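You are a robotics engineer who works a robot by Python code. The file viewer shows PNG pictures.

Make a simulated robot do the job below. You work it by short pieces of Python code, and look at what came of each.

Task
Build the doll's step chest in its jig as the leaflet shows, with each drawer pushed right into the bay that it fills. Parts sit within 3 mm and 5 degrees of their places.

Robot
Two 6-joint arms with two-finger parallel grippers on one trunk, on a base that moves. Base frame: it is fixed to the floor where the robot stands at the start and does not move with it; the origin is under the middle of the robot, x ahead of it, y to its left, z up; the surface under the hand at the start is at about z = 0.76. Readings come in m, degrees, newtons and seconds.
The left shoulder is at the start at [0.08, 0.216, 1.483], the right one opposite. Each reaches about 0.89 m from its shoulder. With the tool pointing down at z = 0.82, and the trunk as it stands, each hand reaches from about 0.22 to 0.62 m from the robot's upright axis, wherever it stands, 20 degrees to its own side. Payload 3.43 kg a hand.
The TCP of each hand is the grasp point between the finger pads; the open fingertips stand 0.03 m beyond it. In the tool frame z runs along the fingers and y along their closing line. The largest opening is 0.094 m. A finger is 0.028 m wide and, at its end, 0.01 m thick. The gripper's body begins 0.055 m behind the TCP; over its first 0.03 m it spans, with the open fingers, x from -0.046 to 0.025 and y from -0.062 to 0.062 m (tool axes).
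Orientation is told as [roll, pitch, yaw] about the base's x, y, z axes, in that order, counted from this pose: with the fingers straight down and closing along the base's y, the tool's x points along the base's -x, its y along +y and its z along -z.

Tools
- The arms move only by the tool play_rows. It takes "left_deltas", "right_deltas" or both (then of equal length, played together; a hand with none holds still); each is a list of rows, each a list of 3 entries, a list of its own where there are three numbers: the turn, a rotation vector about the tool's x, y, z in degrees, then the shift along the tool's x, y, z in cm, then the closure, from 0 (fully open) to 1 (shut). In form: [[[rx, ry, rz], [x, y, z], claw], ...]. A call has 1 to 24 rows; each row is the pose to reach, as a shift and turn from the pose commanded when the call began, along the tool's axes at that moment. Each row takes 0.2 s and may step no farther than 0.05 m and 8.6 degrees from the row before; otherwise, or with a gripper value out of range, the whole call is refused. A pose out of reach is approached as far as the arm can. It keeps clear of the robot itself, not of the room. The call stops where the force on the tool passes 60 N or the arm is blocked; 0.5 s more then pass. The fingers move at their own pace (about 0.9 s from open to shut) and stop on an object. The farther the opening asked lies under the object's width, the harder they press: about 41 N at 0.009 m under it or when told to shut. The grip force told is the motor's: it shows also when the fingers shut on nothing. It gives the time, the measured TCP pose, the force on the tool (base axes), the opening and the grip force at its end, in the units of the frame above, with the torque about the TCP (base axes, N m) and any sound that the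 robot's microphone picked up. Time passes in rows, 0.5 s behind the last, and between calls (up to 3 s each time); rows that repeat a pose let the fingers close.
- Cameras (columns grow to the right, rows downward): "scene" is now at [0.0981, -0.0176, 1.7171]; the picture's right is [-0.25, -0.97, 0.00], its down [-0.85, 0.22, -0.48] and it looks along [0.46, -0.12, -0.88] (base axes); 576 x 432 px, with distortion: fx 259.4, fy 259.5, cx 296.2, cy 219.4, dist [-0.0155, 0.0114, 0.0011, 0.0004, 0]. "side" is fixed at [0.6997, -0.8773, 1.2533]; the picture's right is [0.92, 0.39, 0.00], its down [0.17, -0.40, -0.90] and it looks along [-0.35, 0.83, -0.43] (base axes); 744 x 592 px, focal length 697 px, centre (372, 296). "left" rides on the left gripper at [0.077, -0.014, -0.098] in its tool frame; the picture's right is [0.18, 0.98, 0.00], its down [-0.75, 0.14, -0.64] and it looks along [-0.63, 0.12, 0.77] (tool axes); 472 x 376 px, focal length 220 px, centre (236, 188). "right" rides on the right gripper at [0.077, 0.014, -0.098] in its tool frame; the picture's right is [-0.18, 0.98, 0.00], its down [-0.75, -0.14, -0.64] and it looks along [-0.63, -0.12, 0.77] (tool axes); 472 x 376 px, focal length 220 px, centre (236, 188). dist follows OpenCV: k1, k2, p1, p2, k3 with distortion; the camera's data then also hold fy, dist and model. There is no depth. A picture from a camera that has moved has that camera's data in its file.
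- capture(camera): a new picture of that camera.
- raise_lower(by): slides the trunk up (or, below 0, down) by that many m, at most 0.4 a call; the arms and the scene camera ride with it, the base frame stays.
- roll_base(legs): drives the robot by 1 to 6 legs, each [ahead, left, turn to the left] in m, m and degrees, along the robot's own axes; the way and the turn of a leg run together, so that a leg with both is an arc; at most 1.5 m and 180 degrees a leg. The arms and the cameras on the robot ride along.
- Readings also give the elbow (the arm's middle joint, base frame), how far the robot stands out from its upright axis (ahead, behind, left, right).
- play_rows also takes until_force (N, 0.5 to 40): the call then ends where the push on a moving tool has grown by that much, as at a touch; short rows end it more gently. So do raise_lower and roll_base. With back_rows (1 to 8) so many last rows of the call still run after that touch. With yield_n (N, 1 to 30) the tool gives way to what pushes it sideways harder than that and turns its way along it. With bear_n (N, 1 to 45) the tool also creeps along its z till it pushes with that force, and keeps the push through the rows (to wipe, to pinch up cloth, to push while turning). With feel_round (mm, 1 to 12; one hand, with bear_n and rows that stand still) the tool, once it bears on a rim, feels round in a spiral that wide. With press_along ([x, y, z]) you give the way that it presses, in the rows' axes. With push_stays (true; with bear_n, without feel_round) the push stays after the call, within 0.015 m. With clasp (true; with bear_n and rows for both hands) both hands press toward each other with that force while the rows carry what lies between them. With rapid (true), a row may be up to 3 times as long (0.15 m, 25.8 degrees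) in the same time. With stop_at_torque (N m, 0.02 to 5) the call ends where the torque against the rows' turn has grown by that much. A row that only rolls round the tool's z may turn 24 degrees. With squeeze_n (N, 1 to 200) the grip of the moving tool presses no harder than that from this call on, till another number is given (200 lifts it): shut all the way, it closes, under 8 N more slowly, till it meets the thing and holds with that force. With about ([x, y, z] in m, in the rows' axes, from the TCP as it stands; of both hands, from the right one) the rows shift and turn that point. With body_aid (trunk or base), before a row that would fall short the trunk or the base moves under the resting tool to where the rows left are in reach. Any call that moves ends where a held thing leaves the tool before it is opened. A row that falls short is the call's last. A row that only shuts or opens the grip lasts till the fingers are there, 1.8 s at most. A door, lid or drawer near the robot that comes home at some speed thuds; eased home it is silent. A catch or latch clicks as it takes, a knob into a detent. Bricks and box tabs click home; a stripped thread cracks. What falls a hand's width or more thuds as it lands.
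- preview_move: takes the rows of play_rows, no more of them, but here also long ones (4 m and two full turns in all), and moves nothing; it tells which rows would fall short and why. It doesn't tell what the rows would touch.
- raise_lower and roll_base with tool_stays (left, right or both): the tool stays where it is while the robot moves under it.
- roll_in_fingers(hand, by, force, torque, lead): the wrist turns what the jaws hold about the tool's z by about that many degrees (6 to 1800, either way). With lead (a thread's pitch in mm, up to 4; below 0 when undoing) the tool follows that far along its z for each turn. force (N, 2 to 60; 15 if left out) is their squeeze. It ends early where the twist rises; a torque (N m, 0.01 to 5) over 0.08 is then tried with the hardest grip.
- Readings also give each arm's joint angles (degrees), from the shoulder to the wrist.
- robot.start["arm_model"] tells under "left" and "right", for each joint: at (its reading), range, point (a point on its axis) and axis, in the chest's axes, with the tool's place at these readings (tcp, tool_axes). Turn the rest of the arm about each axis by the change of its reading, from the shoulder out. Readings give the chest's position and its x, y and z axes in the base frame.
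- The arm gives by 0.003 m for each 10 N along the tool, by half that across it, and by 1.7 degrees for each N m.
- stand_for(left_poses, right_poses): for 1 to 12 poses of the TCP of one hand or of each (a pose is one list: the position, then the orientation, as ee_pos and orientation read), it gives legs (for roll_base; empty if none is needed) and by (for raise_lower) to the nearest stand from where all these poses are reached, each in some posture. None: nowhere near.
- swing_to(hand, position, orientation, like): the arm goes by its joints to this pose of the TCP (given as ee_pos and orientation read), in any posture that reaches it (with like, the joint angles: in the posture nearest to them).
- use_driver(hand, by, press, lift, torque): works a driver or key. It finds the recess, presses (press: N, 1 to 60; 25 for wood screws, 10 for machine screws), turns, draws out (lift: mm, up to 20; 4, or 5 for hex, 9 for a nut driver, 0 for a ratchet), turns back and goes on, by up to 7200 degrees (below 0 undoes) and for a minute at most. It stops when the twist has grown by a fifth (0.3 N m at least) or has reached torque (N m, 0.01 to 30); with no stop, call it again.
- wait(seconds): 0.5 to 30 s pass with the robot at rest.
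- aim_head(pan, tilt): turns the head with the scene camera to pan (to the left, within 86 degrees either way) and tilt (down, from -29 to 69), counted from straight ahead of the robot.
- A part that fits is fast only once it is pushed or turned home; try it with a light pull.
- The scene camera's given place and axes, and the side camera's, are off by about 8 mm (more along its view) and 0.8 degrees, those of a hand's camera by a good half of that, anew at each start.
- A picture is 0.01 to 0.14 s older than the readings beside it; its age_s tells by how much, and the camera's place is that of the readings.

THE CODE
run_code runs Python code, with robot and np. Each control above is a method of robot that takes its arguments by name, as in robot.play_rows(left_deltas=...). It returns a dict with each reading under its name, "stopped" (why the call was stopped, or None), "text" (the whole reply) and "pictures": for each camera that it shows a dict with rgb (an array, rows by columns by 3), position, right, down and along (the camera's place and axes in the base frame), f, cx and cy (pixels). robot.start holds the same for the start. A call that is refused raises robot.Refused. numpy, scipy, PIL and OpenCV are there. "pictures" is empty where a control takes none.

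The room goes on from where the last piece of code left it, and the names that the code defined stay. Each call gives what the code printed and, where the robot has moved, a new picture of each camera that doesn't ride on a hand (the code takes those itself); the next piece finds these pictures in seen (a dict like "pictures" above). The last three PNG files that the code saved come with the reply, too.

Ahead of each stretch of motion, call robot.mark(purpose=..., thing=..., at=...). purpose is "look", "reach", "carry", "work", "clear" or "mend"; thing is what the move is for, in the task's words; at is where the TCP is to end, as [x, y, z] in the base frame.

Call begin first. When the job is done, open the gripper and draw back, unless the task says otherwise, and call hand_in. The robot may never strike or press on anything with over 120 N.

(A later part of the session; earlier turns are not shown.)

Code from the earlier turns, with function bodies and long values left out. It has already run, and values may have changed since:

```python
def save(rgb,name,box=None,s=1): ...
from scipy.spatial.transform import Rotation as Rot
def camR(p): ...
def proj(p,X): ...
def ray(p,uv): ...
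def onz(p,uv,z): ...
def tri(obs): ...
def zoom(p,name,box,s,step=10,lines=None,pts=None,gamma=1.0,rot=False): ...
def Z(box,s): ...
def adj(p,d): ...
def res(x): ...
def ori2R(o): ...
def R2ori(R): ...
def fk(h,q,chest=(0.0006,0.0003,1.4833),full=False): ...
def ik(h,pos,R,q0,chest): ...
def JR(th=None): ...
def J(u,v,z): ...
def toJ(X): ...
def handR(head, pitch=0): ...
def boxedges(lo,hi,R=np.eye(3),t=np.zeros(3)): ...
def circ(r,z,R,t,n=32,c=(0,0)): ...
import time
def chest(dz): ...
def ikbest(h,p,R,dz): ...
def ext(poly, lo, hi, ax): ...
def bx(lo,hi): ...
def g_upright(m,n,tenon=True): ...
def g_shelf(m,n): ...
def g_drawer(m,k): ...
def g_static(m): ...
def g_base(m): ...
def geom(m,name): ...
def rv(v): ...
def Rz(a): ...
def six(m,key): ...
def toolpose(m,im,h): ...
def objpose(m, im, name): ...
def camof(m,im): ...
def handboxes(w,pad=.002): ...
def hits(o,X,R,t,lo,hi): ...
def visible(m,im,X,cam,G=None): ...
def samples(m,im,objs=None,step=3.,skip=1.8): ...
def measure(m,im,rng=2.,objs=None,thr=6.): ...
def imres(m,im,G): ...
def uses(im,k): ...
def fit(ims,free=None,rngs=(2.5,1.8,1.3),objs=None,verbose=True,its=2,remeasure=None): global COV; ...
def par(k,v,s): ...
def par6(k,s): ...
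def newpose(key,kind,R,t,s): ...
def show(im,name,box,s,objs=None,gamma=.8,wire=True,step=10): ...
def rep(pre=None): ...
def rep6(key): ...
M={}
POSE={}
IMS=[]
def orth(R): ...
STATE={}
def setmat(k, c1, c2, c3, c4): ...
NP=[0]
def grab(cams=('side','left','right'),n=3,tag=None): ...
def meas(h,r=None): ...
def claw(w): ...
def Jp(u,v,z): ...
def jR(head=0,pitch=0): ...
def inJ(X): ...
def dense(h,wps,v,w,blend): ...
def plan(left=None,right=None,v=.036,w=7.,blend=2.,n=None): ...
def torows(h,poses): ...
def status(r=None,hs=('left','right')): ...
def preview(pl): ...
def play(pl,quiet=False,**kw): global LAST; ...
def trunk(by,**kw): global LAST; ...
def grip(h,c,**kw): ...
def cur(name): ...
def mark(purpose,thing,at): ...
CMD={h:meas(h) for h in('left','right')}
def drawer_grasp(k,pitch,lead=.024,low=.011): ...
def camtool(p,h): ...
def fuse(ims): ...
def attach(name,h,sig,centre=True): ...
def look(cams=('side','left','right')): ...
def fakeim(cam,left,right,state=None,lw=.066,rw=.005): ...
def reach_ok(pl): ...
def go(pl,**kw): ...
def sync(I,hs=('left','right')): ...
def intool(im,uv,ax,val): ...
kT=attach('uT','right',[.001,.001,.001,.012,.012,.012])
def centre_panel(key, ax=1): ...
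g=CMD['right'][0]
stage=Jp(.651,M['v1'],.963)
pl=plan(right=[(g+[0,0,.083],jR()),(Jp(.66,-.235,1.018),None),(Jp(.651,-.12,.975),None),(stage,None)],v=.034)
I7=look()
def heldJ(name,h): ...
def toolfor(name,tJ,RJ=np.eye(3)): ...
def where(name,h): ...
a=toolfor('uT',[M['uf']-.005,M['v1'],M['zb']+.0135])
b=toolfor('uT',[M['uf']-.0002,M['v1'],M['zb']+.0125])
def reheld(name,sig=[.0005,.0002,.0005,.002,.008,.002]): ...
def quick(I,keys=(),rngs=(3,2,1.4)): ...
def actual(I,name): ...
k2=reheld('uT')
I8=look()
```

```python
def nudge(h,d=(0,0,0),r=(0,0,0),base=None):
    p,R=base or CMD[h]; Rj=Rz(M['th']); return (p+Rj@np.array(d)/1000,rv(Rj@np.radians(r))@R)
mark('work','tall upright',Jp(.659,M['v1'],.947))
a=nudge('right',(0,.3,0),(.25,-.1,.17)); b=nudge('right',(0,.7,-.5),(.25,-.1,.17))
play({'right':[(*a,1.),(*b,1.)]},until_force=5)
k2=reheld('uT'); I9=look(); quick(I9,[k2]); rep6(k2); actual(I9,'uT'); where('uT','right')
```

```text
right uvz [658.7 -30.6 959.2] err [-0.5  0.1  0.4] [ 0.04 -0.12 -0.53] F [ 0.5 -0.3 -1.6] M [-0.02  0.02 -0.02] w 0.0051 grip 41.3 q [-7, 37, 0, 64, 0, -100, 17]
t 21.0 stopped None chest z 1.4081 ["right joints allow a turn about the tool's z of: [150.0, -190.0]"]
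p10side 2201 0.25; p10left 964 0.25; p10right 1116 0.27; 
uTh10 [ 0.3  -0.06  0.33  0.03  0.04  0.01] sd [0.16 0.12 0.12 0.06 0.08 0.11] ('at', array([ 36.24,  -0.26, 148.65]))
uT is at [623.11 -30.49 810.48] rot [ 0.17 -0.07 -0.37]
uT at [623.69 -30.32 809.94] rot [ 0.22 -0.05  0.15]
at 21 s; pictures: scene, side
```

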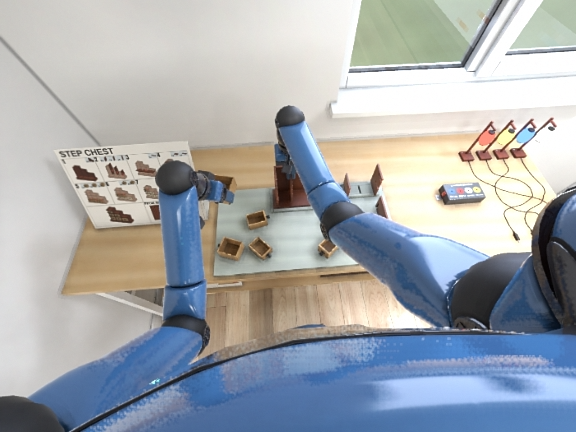

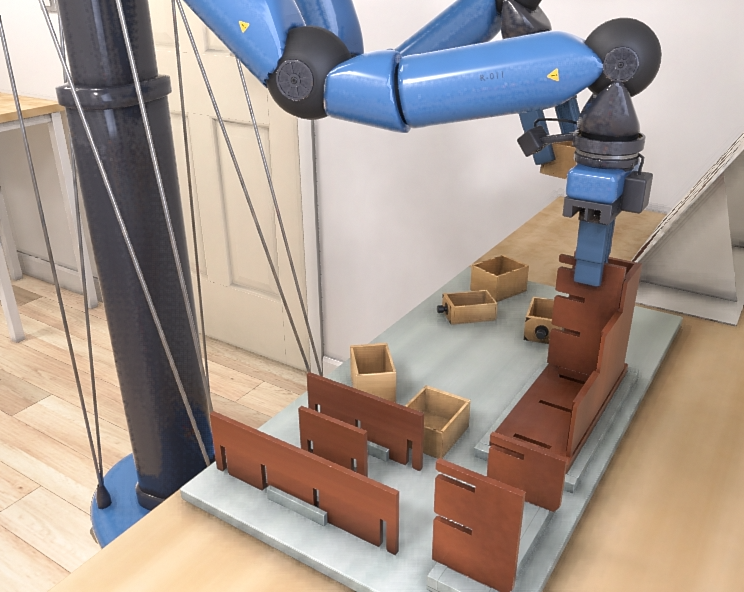

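```python
a=nudge('right',(.4,-.4,-1.5),(-.1,0,.2))
rows=[a]+[nudge('right',(0,0,-z),base=a) for z in(3,6,9,12,14)]
r=play({'right':[(*p,1.) for p in rows]},until_force=8)
k2=reheld('uT'); I10=look(); quick(I10,[k2]); rep6(k2); actual(I10,'uT'); where('uT','right')
```

```text
right uvz [658.5 -31.6 944.8] err [-1.1 -0.6  1.5] [ 0.04 -0.23 -0.04] F [1.  0.2 3.2] M [-0.09  0.03 -0.01] w 0.0051 grip 41.3 q [-8, 37, 0, 61, 0, -98, 17]
t 22.5 stopped None chest z 1.4081 ["right joints allow a turn about the tool's z of: [150.0, -190.0]"]
p11side 2172 0.24; p11left 939 0.24; p11right 1118 0.26; 
uTh11 [-0.02  0.04  0.07 -0.01  0.02  0.01] sd [0.17 0.13 0.13 0.06 0.08 0.11] ('at', array([ 36.22,  -0.23, 148.73]))
uT is at [623.65 -31.1  796.25] rot [ 0.12 -0.16  0.17]
uT at [624.11 -31.07 794.37] rot [ 0.13 -0.02  0.35]
at 23 s; pictures: scene, side
```

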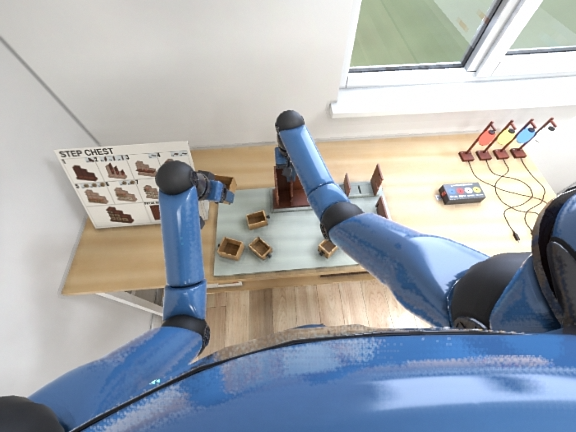

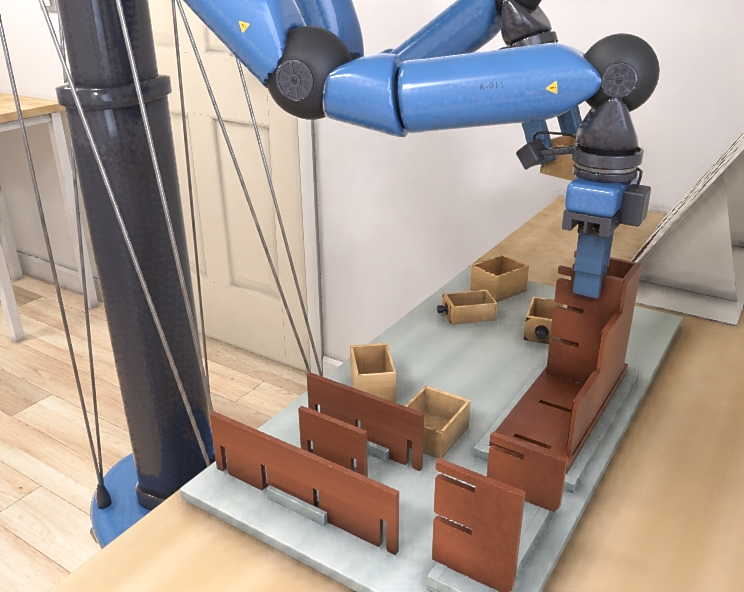

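```python
base=nudge('right',(0,0,0),(0,0,-.1))
r=play({'right':[(*nudge('right',(0,0,-z),base=base),1.) for z in(2,3.5,5)]},until_force=18)
k2=reheld('uT'); I11=look(); quick(I11,[k2]); rep6(k2); actual(I11,'uT'); where('uT','right')
show(I11['side'],'a.png',(530,240,650,400),8,gamma=.7)
show(I11['left'],'b.png',(60,55,180,185),9,gamma=.7,wire=False)
```

```text
right uvz [658.9 -31.5 944.7] err [-0.7 -0.5  6.4] [-0.06  0.07 -0.14] F [ 0.  -0.7 12.3] M [-0.05  0.23 -0.01] w 0.0051 grip 41.1 q [-7, 38, 0, 60, 0, -98, 17]
t 23.6 stopped None chest z 1.4077 ["right joints allow a turn about the tool's z of: [150.0, -190.0]"]
p12side 2174 0.25; p12left 926 0.25; p12right 1100 0.28; 
uTh12 [ 0.01  0.02 -0.09 -0.01 -0.04  0.  ] sd [0.17 0.13 0.13 0.06 0.08 0.11] ('at', array([ 36.23,  -0.21, 148.64]))
uT is at [623.62 -31.   796.28] rot [0.09 0.02 0.11]
uT at [624.1  -30.98 789.46] rot [ 0.14 -0.06  0.25]
at 24 s; pictures: scene, side, a.png, b.png
```

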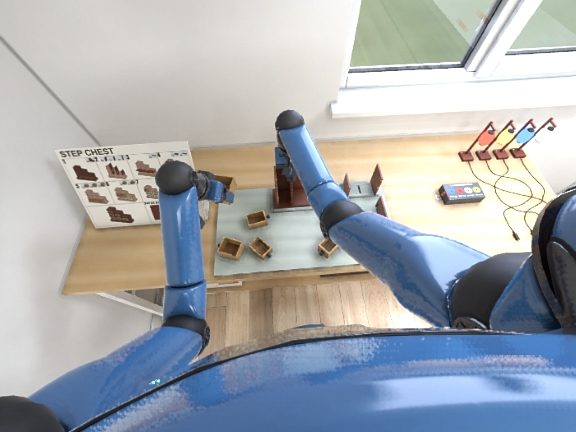

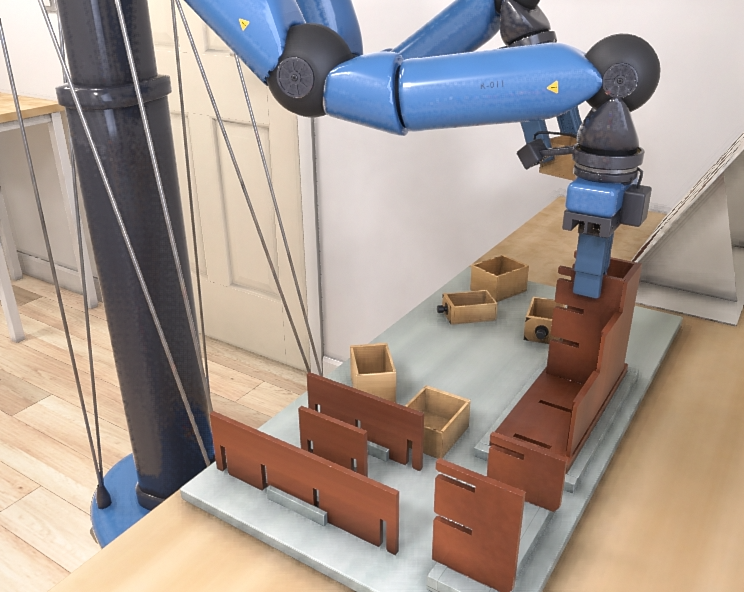

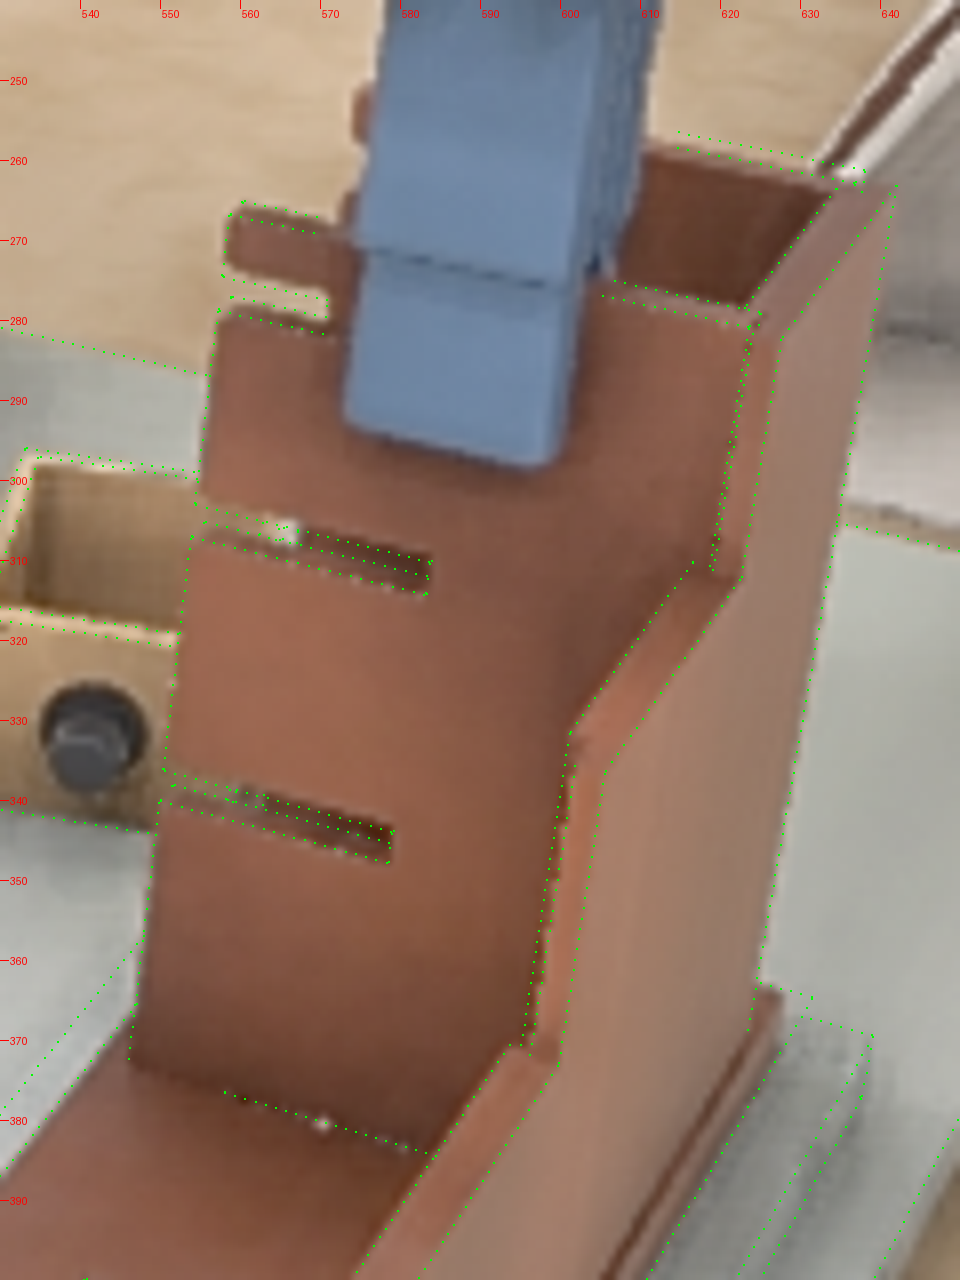

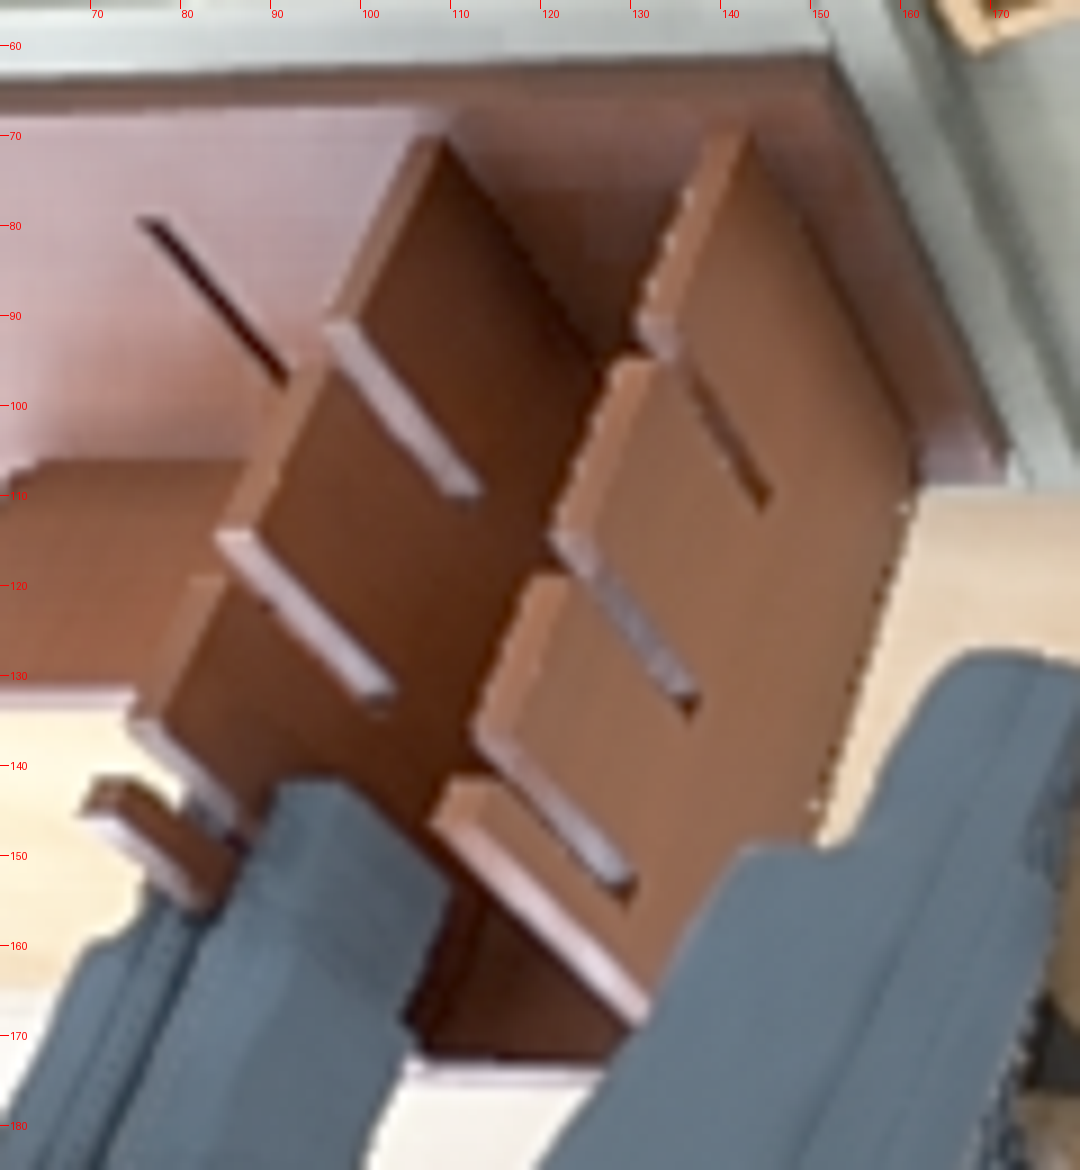

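```python
seat=nudge('right',(-.4,0,6.8))
r=play({'right':[(*nudge('right',(0,0,z),base=seat),1.) for z in(-2,1.5,1.5,1.5)]},until_force=None)
k2=reheld('uT'); I12=look(); quick(I12,[k2]); actual(I12,'uT'); where('uT','right')
```

```text
right uvz [659.4 -31.7 946.1] err [ 0.2 -0.6 -0.5] [-0.16 -0.23 -0.04] F [ 1.6 -1.  -0.5] M [-0.01 -0.13 -0.02] w 0.0051 grip 41.2 q [-8, 37, 0, 62, 0, -98, 17]
t 24.6 stopped None chest z 1.4082 ["right joints allow a turn about the tool's z of: [150.0, -190.0]"]
p13side 2184 0.24; p13left 939 0.24; p13right 1120 0.27; 
uT is at [623.64 -31.03 797.48] rot [ 0.04 -0.24  0.06]
uT at [623.68 -31.01 797.79] rot [ 0.13 -0.09  0.23]
at 25 s; pictures: scene, side
```

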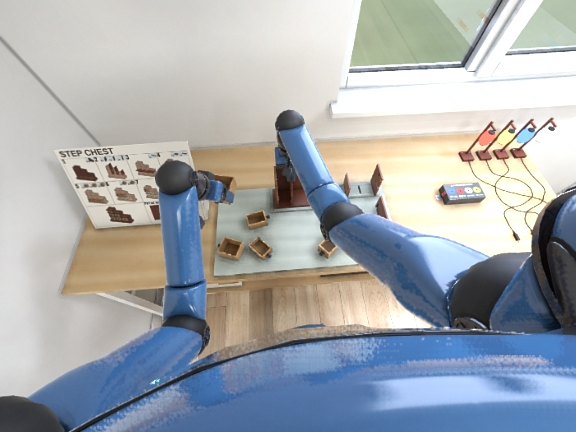

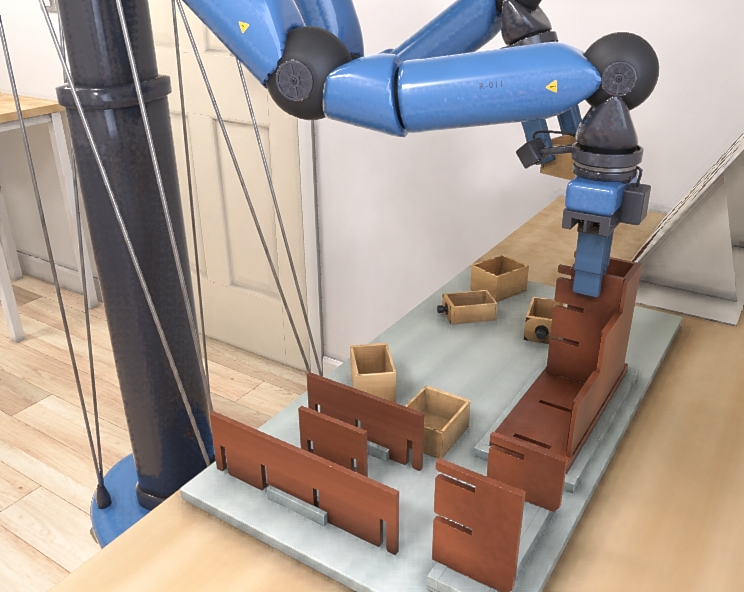

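```python
seat=nudge('right',(.2,.1,-1.5))
r=play({'right':[(*nudge('right',(0,0,-z),base=seat),1.) for z in(2,6,10,13,15,15)]})
k2=reheld('uT'); I13=look(); quick(I13,[k2]); actual(I13,'uT')
r=play({'right':[(*nudge('right',(0,0,z),base=seat),1.) for z in(-8,-2,1.2,1.2)]})
k2=reheld('uT'); I14=look(); quick(I14,[k2]); actual(I14,'uT'); where('uT','right')
```

```text
right uvz [660.6 -31.6 945.8] err [ 1.2 -0.7 15.7] [-0.16 -0.23 -0.14] F [-1.2 -3.  26.3] M [-0.03  0.38  0.  ] w 0.0051 grip 40.8 q [-7, 38, 0, 59, 0, -97, 17]
t 25.9 stopped None chest z 1.4075 ["right joints allow a turn about the tool's z of: [150.0, -190.0]"]
p14side 2164 0.24; p14left 923 0.25; p14right 1124 0.27; 
uT is at [623.53 -30.84 796.19] rot [ 0.06  0.   -0.  ]
right uvz [659.6 -31.3 946.6] err [ 0.1 -0.4  0.3] [-0.16 -0.33 -0.04] F [ 1.2 -0.4 -0.1] M [-0.02 -0.13 -0.03] w 0.0051 grip 41.0 q [-8, 37, 0, 62, 0, -98, 17]
t 27.0 stopped None chest z 1.408 ["right joints allow a turn about the tool's z of: [150.0, -190.0]"]
p15side 2160 0.24; p15left 950 0.26; p15right 1113 0.27; 
uT is at [623.57 -30.97 797.77] rot [ 0.07 -0.11  0.06]
uT at [623.64 -30.92 797.59] rot [0.12 0.05 0.22]
at 27 s; pictures: scene, side
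```

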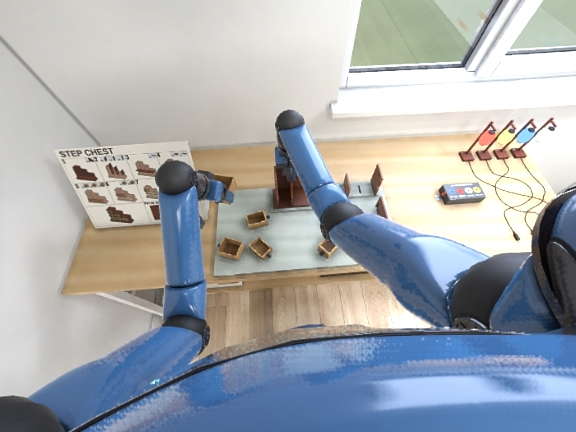

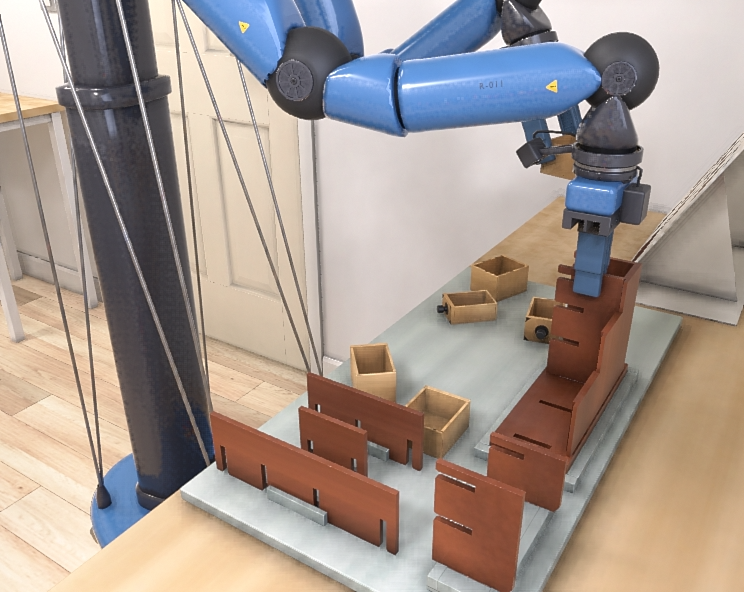

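```python
p=nudge('right',(0,0,-2.2))
mark('clear','tall upright',p[0]+[0,0,.04])
play({'right':[(*p,1.),(*p,claw(.022)),(*p,claw(.022))]},quiet=True)
newpose('uT1','jig',np.eye(3),[.6236,-.031,.7963],[.0006,.0004,.001,.01,.006,.008]); STATE['uT']='uT1'
R,t=cur('uM'); gM=t+Jp(.036,-.0003,M['z2']+M['ztop']+.006)
mark('reach','medium upright',gM)
go(plan(right=[(p[0]+[0,0,.052],jR(),claw(.024)),(Jp(.67,-.2,.985),None,claw(.028)),(gM+[0,0,.045],None,claw(.028))]))
I15=look()
keep=[im for im in IMS if im['pk'] not in('p9','p10','p11','p13','p14','p15') and not(im['cam']=='side' and im['pk'] in('p1','p3','p4','p7'))]
IMS[:]=keep
t0=time.time(); fit(IMS,rngs=(2.5,1.8,1.3)); print(time.time()-t0); rep()
for k in ['camleft','camright','camside','uT1','uM0','uS0']: rep6(k)
show(I15['side'],'a.png',(530,240,650,400),8,gamma=.7)
show(I15['left'],'b.png',(60,55,180,185),9,gamma=.7)
show(I15['right'],'c.png',(150,0,472,200),4.4,gamma=.7)
```

```text
right uvz [ 679.5 -358.1  949.7] err [-0.2  0.4  1.5] [ 0.    0.1  -0.28] F [-0.   0.2 -0.4] M [-0.01 -0.    0.  ] w 0.0272 grip 0.0 q [26, 41, 0, 55, 0, -96, -16]
t 31.2 stopped None chest z 1.4081 ["right joints allow a turn about the tool's z of: [180.0, -150.0]"]
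p0scene 372 0.29; p0side 2482 0.25; p0left 1310 0.18; p0right 882 0.22; p1left 875 0.19; p1right 882 0.24; p2scene 353 0.29; p2side 2366 0.25; p2left 729 0.2; p2right 698 0.26; p3left 564 0.23; p4left 738 0.21; p4right 927 0.28; p5side 2074 0.25; p5left 951 0.24; p5right 844 0.23; p7right 905 0.22; p8side 2233 0.24; p8left 989 0.21; p8right 1197 0.23; p12side 2211 0.24; p12left 950 0.22; p12right 1139 0.22; p16side 1714 0.24; p16left 981 0.22; p16right 720 0.22; 
47.60818314552307
th -169.23(0.51); zm 774.40(0.36); mu0 378.83(0.27); mu1 728.55(0.23); mv0 -403.97(0.36); mv1 256.02(0.37); ju0 607.05(0.22); ju1 714.39(0.24); jv0 -199.41(0.31); jv1 52.35(0.32); zj 785.86(0.36); ru0 648.77(0.22); ru1 712.39(0.24); rv0 -379.13(0.36); rv1 -228.67(0.32); zr 790.43(0.37); zb 796.60(0.36); bu0 618.67(0.22); bu1 706.51(0.23); bv0 -187.56(0.32); bv1 40.62(0.33); v1 -31.42(0.30); v2 -95.47(0.30); v3 -169.50(0.31); vL 22.52(0.30); oa 638.67(0.23); ob 678.87(0.24); ow 6.07(0.05); uf 623.87(0.22); D 72.37(0.06); t 5.79(0.02); ws 6.82(0.05); sd 34.63(0.06); z1 49.21(0.06); z2 93.25(0.08); z3 129.31(0.10); ztop 11.55(0.04); ktop 11.83(0.07); kl 2.84(0.37); kr 4.87(0.06); ku0 693.69(0.22); ku1 700.67(0.22); ta 11.56(1.11); tb 54.57(0.71); td 10.68(0.29); Ds 69.11(0.10); wss 6.81(0.05); sds 34.30(0.10); oh 12.94(0.04); w1 46.59(0.06); w2 56.66(0.07); w3 66.59(0.09); h1 44.35(0.07); h2 36.31(0.07); h3 28.25(0.15); dL 69.18(0.07); dtw 2.85(0.02); dtf 5.05(0.04); kug 696.84(0.23); gw 6.35(0.07)
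camleft [ 0.94  1.74  1.62  0.01  0.35 -0.28] sd [0.3  0.19 0.41 0.03 0.03 0.03] 
camright [-1.2   2.27 -0.9   0.53  0.46  0.26] sd [0.28 0.18 0.38 0.03 0.03 0.04] 
camside [ 2.42 -8.2   1.58 -0.41  0.3   0.19] sd [0.49 0.45 0.48 0.01 0.02 0.03] 
uT1 [ 0.03 -0.09  0.26  0.03  0.08  0.11] sd [0.31 0.31 0.37 0.15 0.13 0.31] ('at', array([623.63, -31.09, 796.56]))
uM0 [-0.28  1.67  0.61  0.02  0.09  0.02] sd [0.23 0.35 0.36 0.05 0.05 0.07] ('at', array([ 643.72, -358.83,  791.11]))
uS0 [-0.26  0.86  0.29 -0.1  -0.01 -0.07] sd [0.23 0.33 0.36 0.08 0.08 0.08] ('at', array([ 643.74, -248.64,  790.79]))
at 31 s; pictures: scene, side, a.png, b.png, c.png
```

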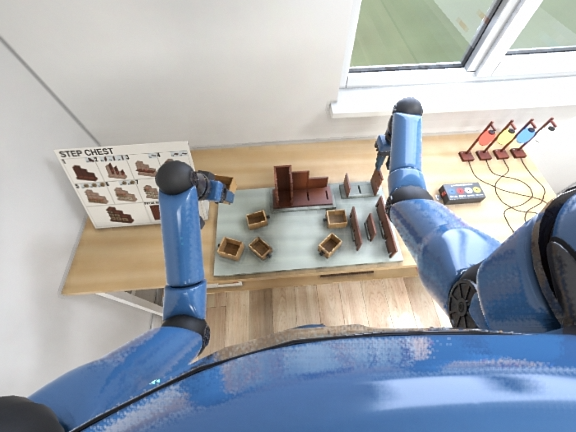

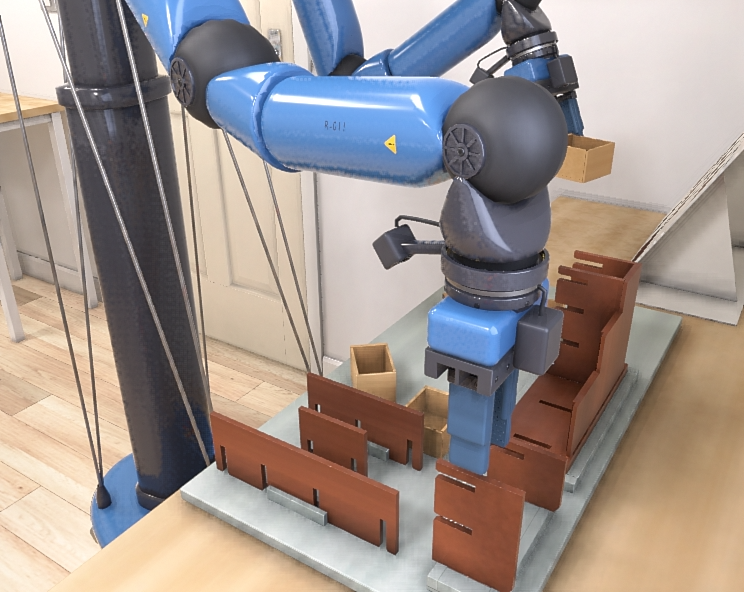

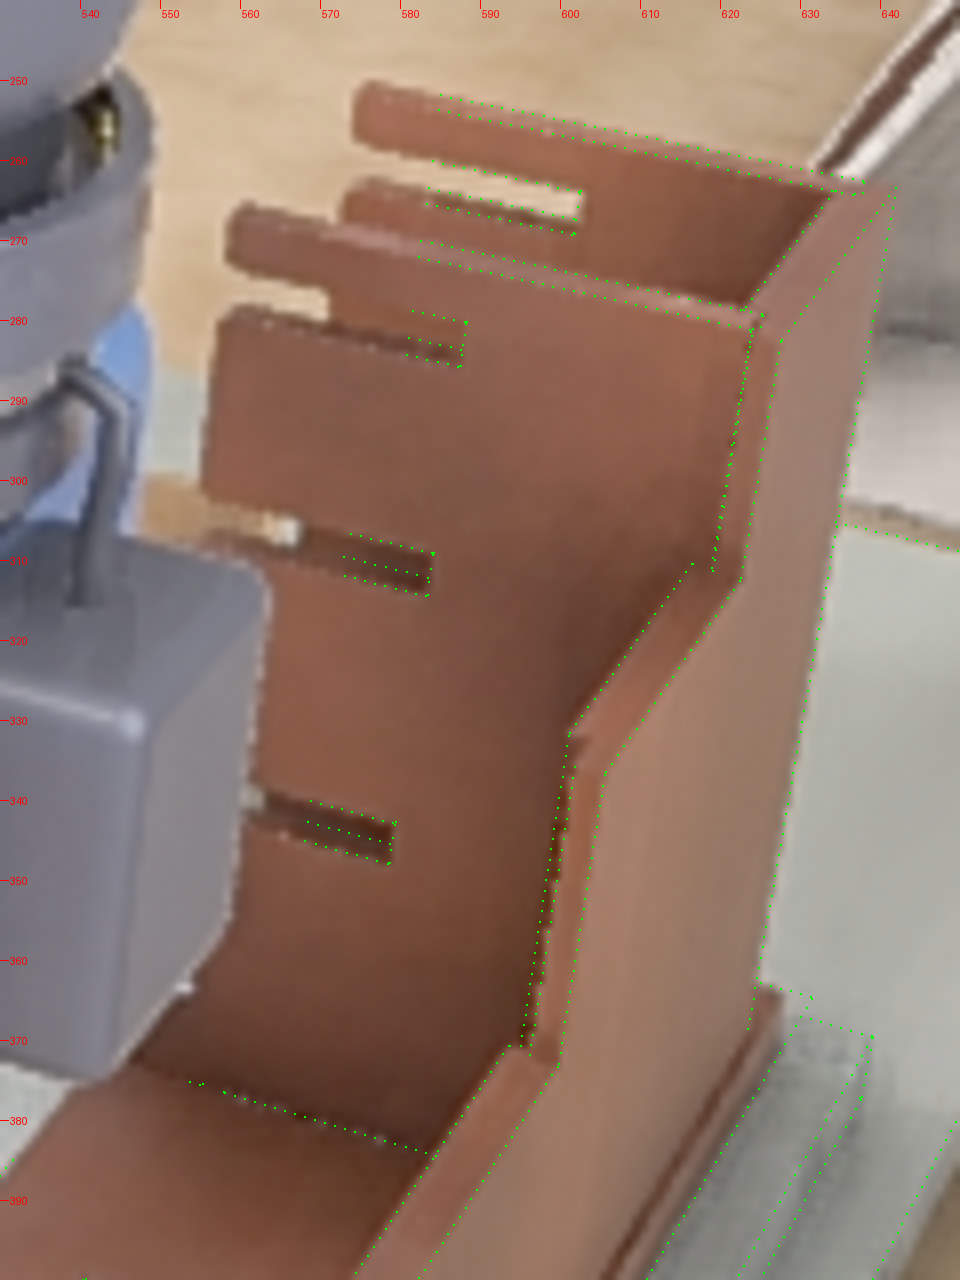

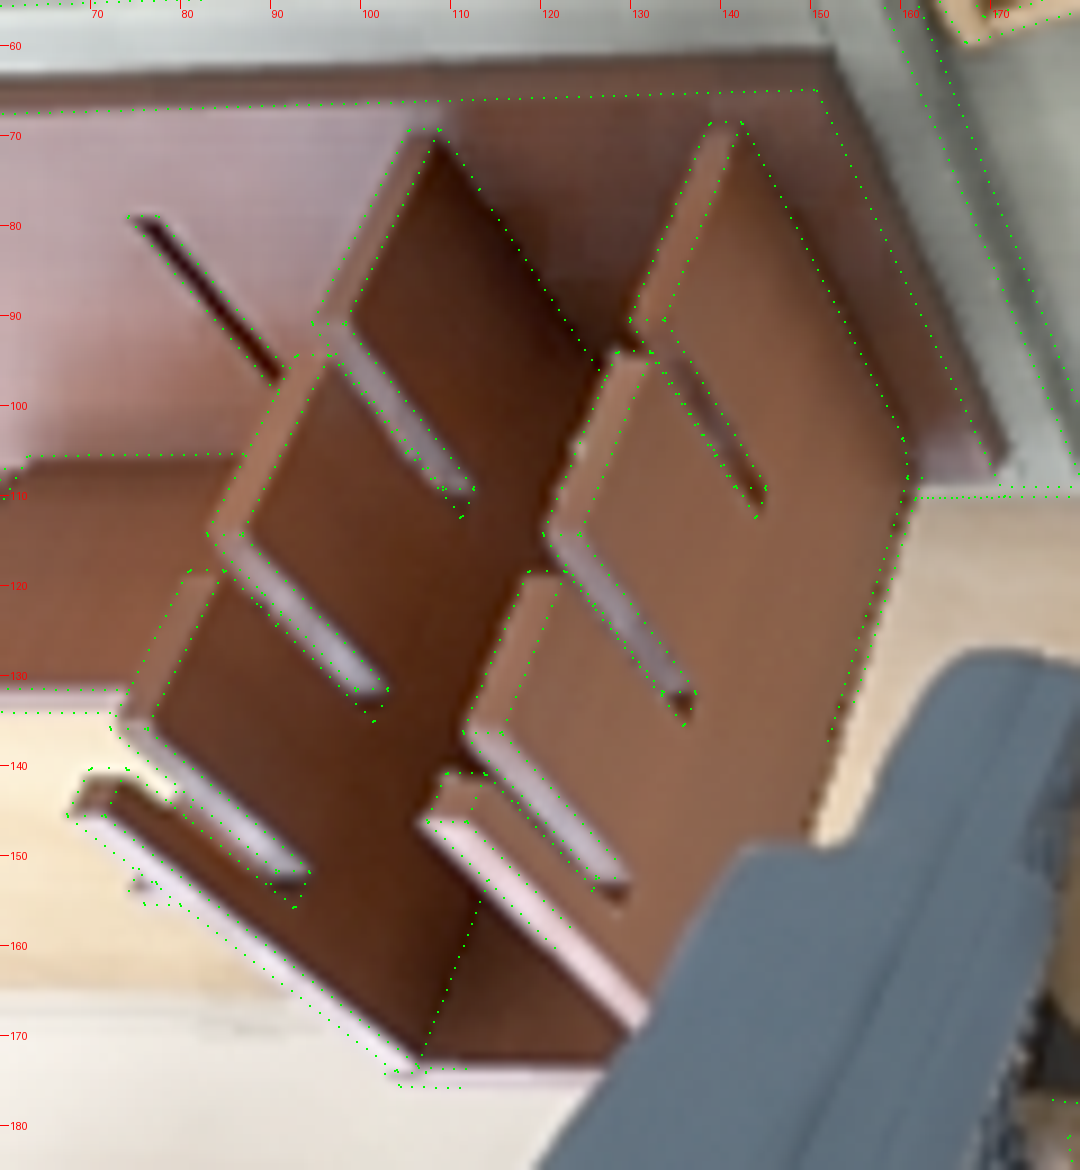

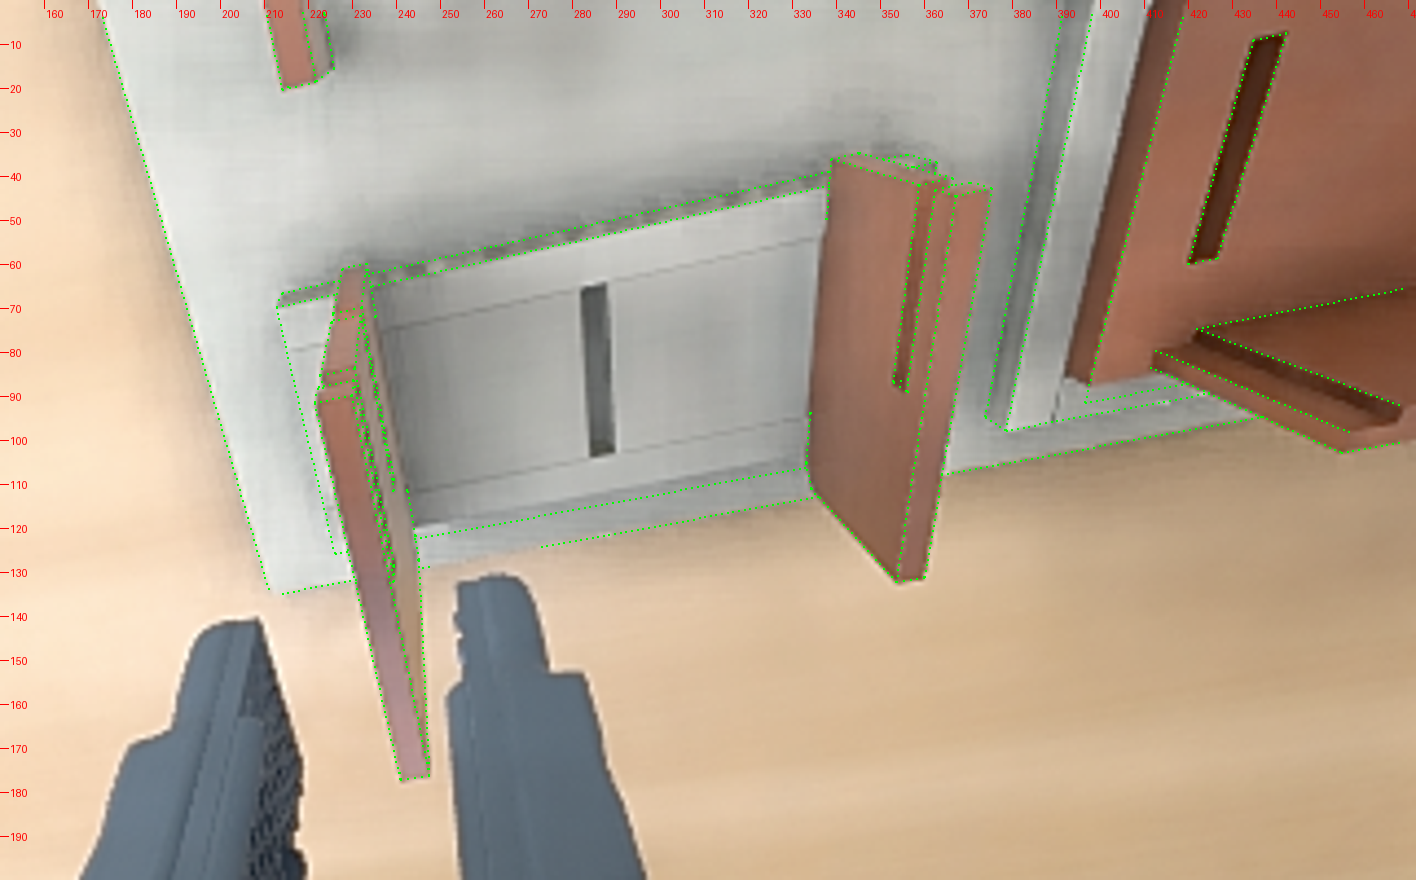

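```python
def sync(I,hs=('left','right'),gp=1.,gr=.5):
    im=next(iter(I.values()))
    for h in hs:
        R,t=toolpose(M,im,h); dp=t-CMD[h][0]; dr=Rot.from_matrix(R@CMD[h][1].T).as_rotvec()
        print(h,'sync',np.round(inJ(dp)*1000,2),np.round(inJ(np.degrees(dr)),2)); CMD[h]=(CMD[h][0]+gp*dp,rv(gr*dr)@CMD[h][1])
sync(I15,('right',),.7,.7)
R,t=cur('uM'); gM=t+Jp(.036,0,M['z2']+M['ztop']+.006)
go(plan(right=[(gM,jR(),claw(.018))],v=.022),quiet=True)
r=grip('right',1.0)
if r['right_width']<.0065:
    kM=attach('uM','right',[.001]*3+[.012]*3); centre_panel(kM)
    stage=toolfor('uM',[M['uf']-.007,M['v2'],M['zb']+.015]); g=CMD['right'][0]
    mark('carry','medium upright',toolfor('uM',[M['uf'],M['v2'],M['zb']])[0])
    go(plan(right=[(g+[0,0,.083],jR()),(Jp(.66,-.235,g[2]+.08),None),(Jp(.652,-.15,stage[0][2]+.02),None),stage],v=.034))
    I16=look(); quick(I16,[kM]); rep6(kM); actual(I16,'uM'); where('uM','right')
    show(I16['right'],'a.png',(150,20,350,170),7,gamma=.7)
```

```text
right sync [-0.97 -0.35  2.26] [-0.01  0.15 -0.33]
right uvz [ 678.1 -358.9  902.6] err [-1.6 -0.1  0.7] [-0.  -0.3 -0. ] F [ 0.1  0.8 -0.7] M [ 0.03 -0.   -0.02] w 0.0054 grip 41.1 q [26, 42, 0, 45, 0, -86, -16]
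t 33.2 stopped None chest z 1.4081 ["right joints allow a turn about the tool's z of: [180.0, -150.0]"]
right uvz [651.  -94.  922.9] err [-1.7  1.5  0.4] [-0.1   0.19  0.1 ] F [ 0.   0.4 -0.5] M [-0.    0.01 -0.01] w 0.0053 grip 41.1 q [-1, 33, 0, 65, 0, -98, 11]
t 36.2 stopped None chest z 1.4081 ["right joints allow a turn about the tool's z of: [160.0, -180.0]"]
p17side 1973 0.25; p17left 1015 0.23; p17right 1412 0.26; 
uMh17 [-0.22 -0.08  0.    0.01  0.08 -0.  ] sd [0.15 0.11 0.09 0.07 0.11 0.11] ('at', array([ 35.78,  -0.08, 110.8 ]))
uM is at [615.47 -94.84 810.79] rot [-0.06  0.29 -0.  ]
uM at [617.09 -95.55 811.6 ] rot [-0.01  0.08  0.  ]
at 36 s; pictures: scene, side, a.png
```

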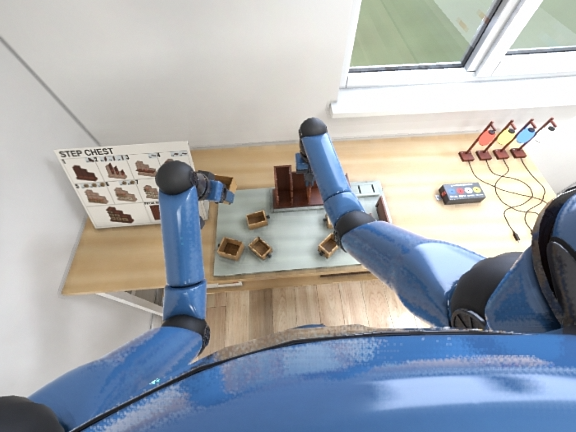

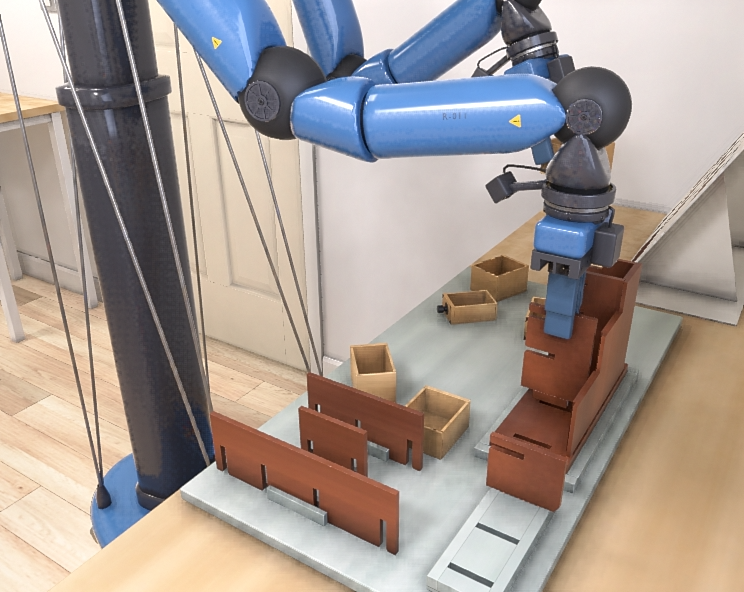

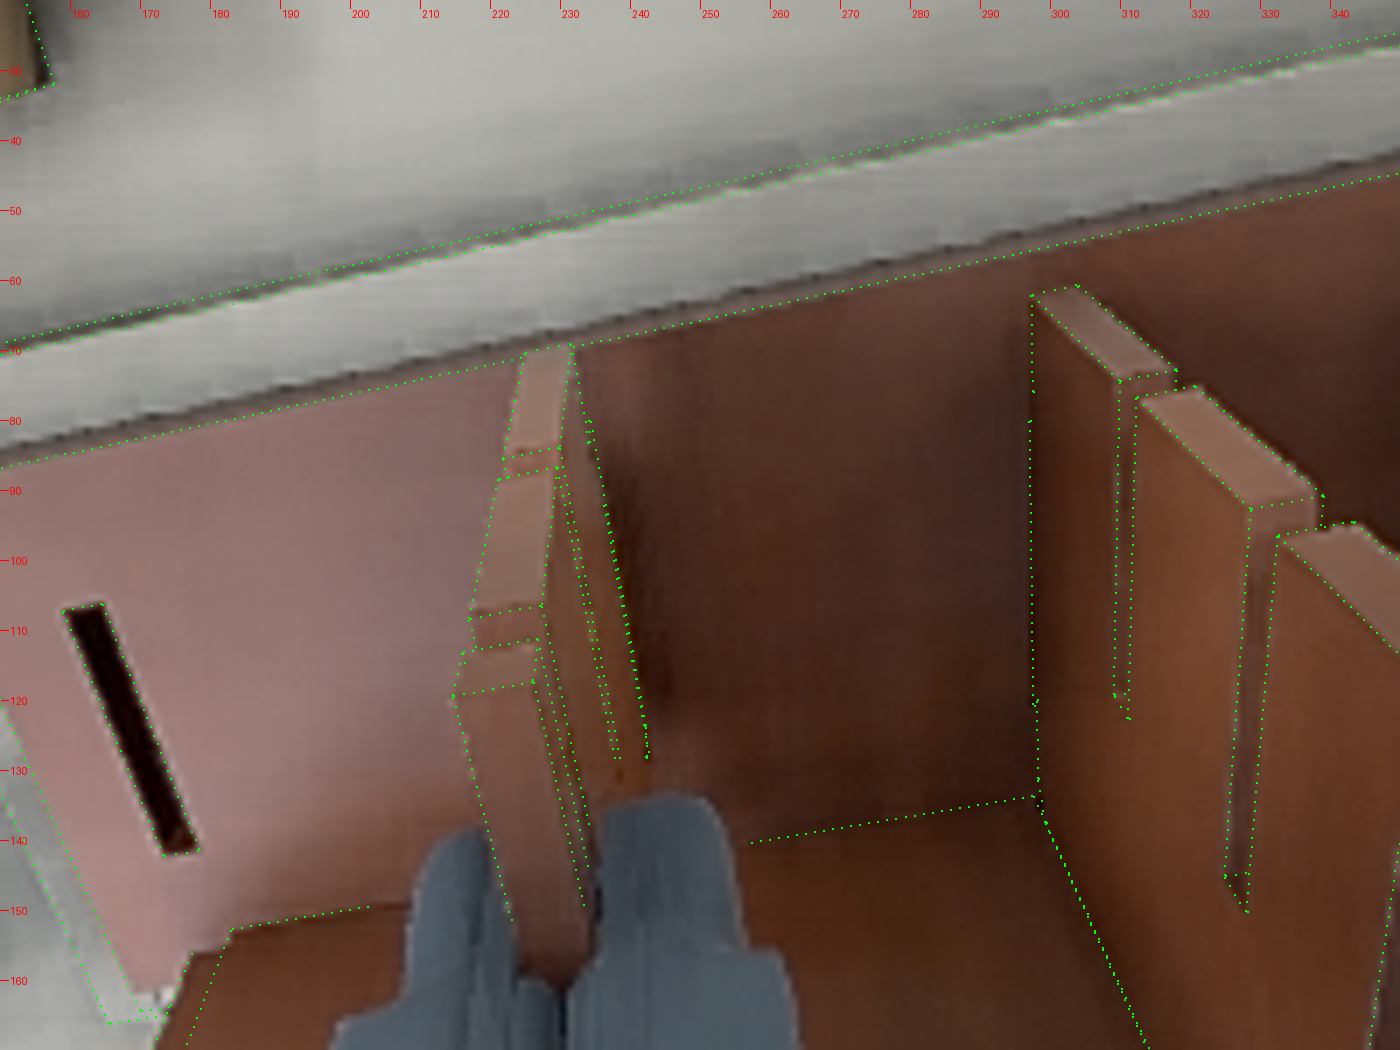

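```python
mark('work','medium upright',toolfor('uM',[M['uf'],M['v2'],M['zb']])[0])
a=nudge('right',(4,-.5,0),(0,-.1,0)); b=nudge('right',(7.8,-.5,-1),(0,-.1,0))
r=play({'right':[(*a,1.),(*b,1.)]},until_force=5)
I17=look(('side','right')); quick(I17); R,t=actual(I17,'uM')
if t[0]>.6228 and abs(t[1]-M['v2'])<.0006:
    d=(.6237-t[0])*1000; dz=(t[2]-M['zb'])*1000
    r=play({'right':[(*nudge('right',(d,0,-z)),1.) for z in np.linspace(3,dz+3.5,5)]},until_force=8)
    I18=look(('side','right')); quick(I18); actual(I18,'uM')
```

```text
right uvz [658.  -95.4 921.1] err [-2.5  0.5 -0.4] [-0.1   0.29  0.1 ] F [-2.9  1.1  1.6] M [-0.02  0.29 -0.02] w 0.0053 grip 41.1 q [-1, 34, 0, 62, 0, -96, 11]
t 36.9 stopped None chest z 1.4081 ["right joints allow a turn about the tool's z of: [160.0, -180.0]"]
p18side 1964 0.31; p18right 1362 0.3; 
uM is at [621.29 -96.06 809.24] rot [-0.1   0.2   0.19]
at 37 s; pictures: scene, side
```

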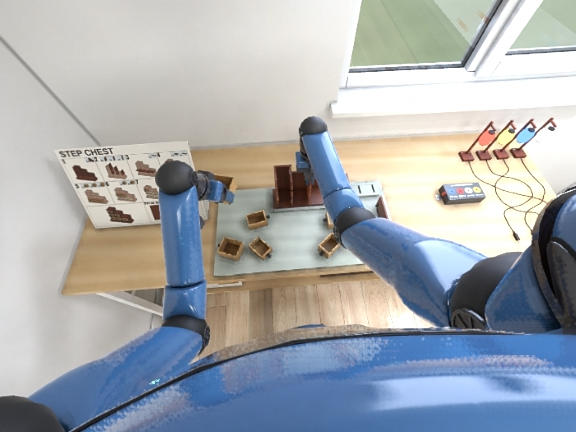

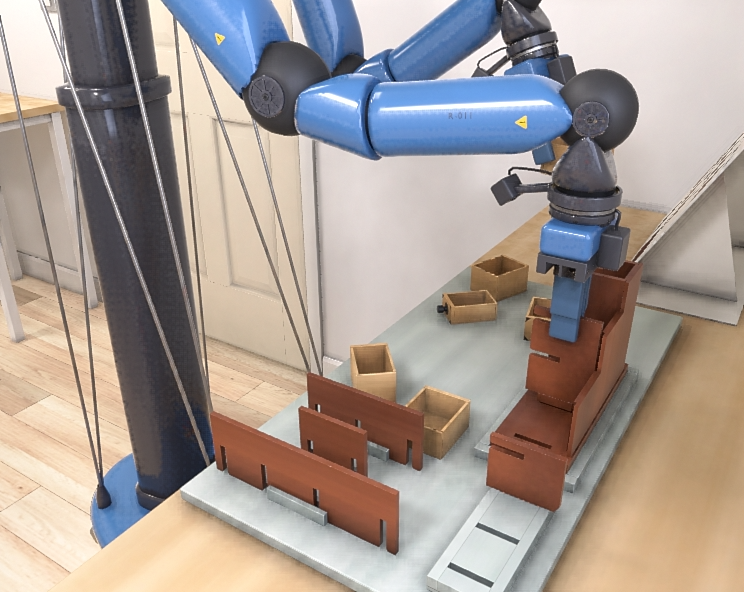

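```python
a=nudge('right',(0,.5,-.2),(.05,0,0)); b=nudge('right',(0,.9,-.4),(.05,0,0))
r=play({'right':[(*a,1.),(*b,1.)]},until_force=5)
I17=look(('side','right')); quick(I17); R,t=actual(I17,'uM')
if t[0]>.6226 and abs(t[1]-M['v2'])<.0008:
    d=(.6237-t[0])*1000; dz=(t[2]-M['zb'])*1000; dv=np.clip((M['v2']+.0001-t[1])*1000,-.4,.4)*.6
    r=play({'right':[(*nudge('right',(d,dv,-z)),1.) for z in np.linspace(2,dz+3.5,5)]},until_force=8)
    I18=look(('side','right')); quick(I18); actual(I18,'uM')
```

```text
right uvz [657.8 -95.  920.9] err [-2.7  0.1 -0.2] [-0.35  0.29 -0.  ] F [-3.1 -0.6 -0.2] M [-0.07  0.25 -0.02] w 0.0053 grip 40.8 q [-1, 34, 0, 62, 0, -96, 11]
t 37.5 stopped None chest z 1.4085 ["right joints allow a turn about the tool's z of: [160.0, -180.0]"]
p19side 1974 0.3; p19right 1349 0.29; 
uM is at [621.31 -95.8  809.01] rot [-0.28  0.17  0.05]
at 38 s; pictures: scene, side
```

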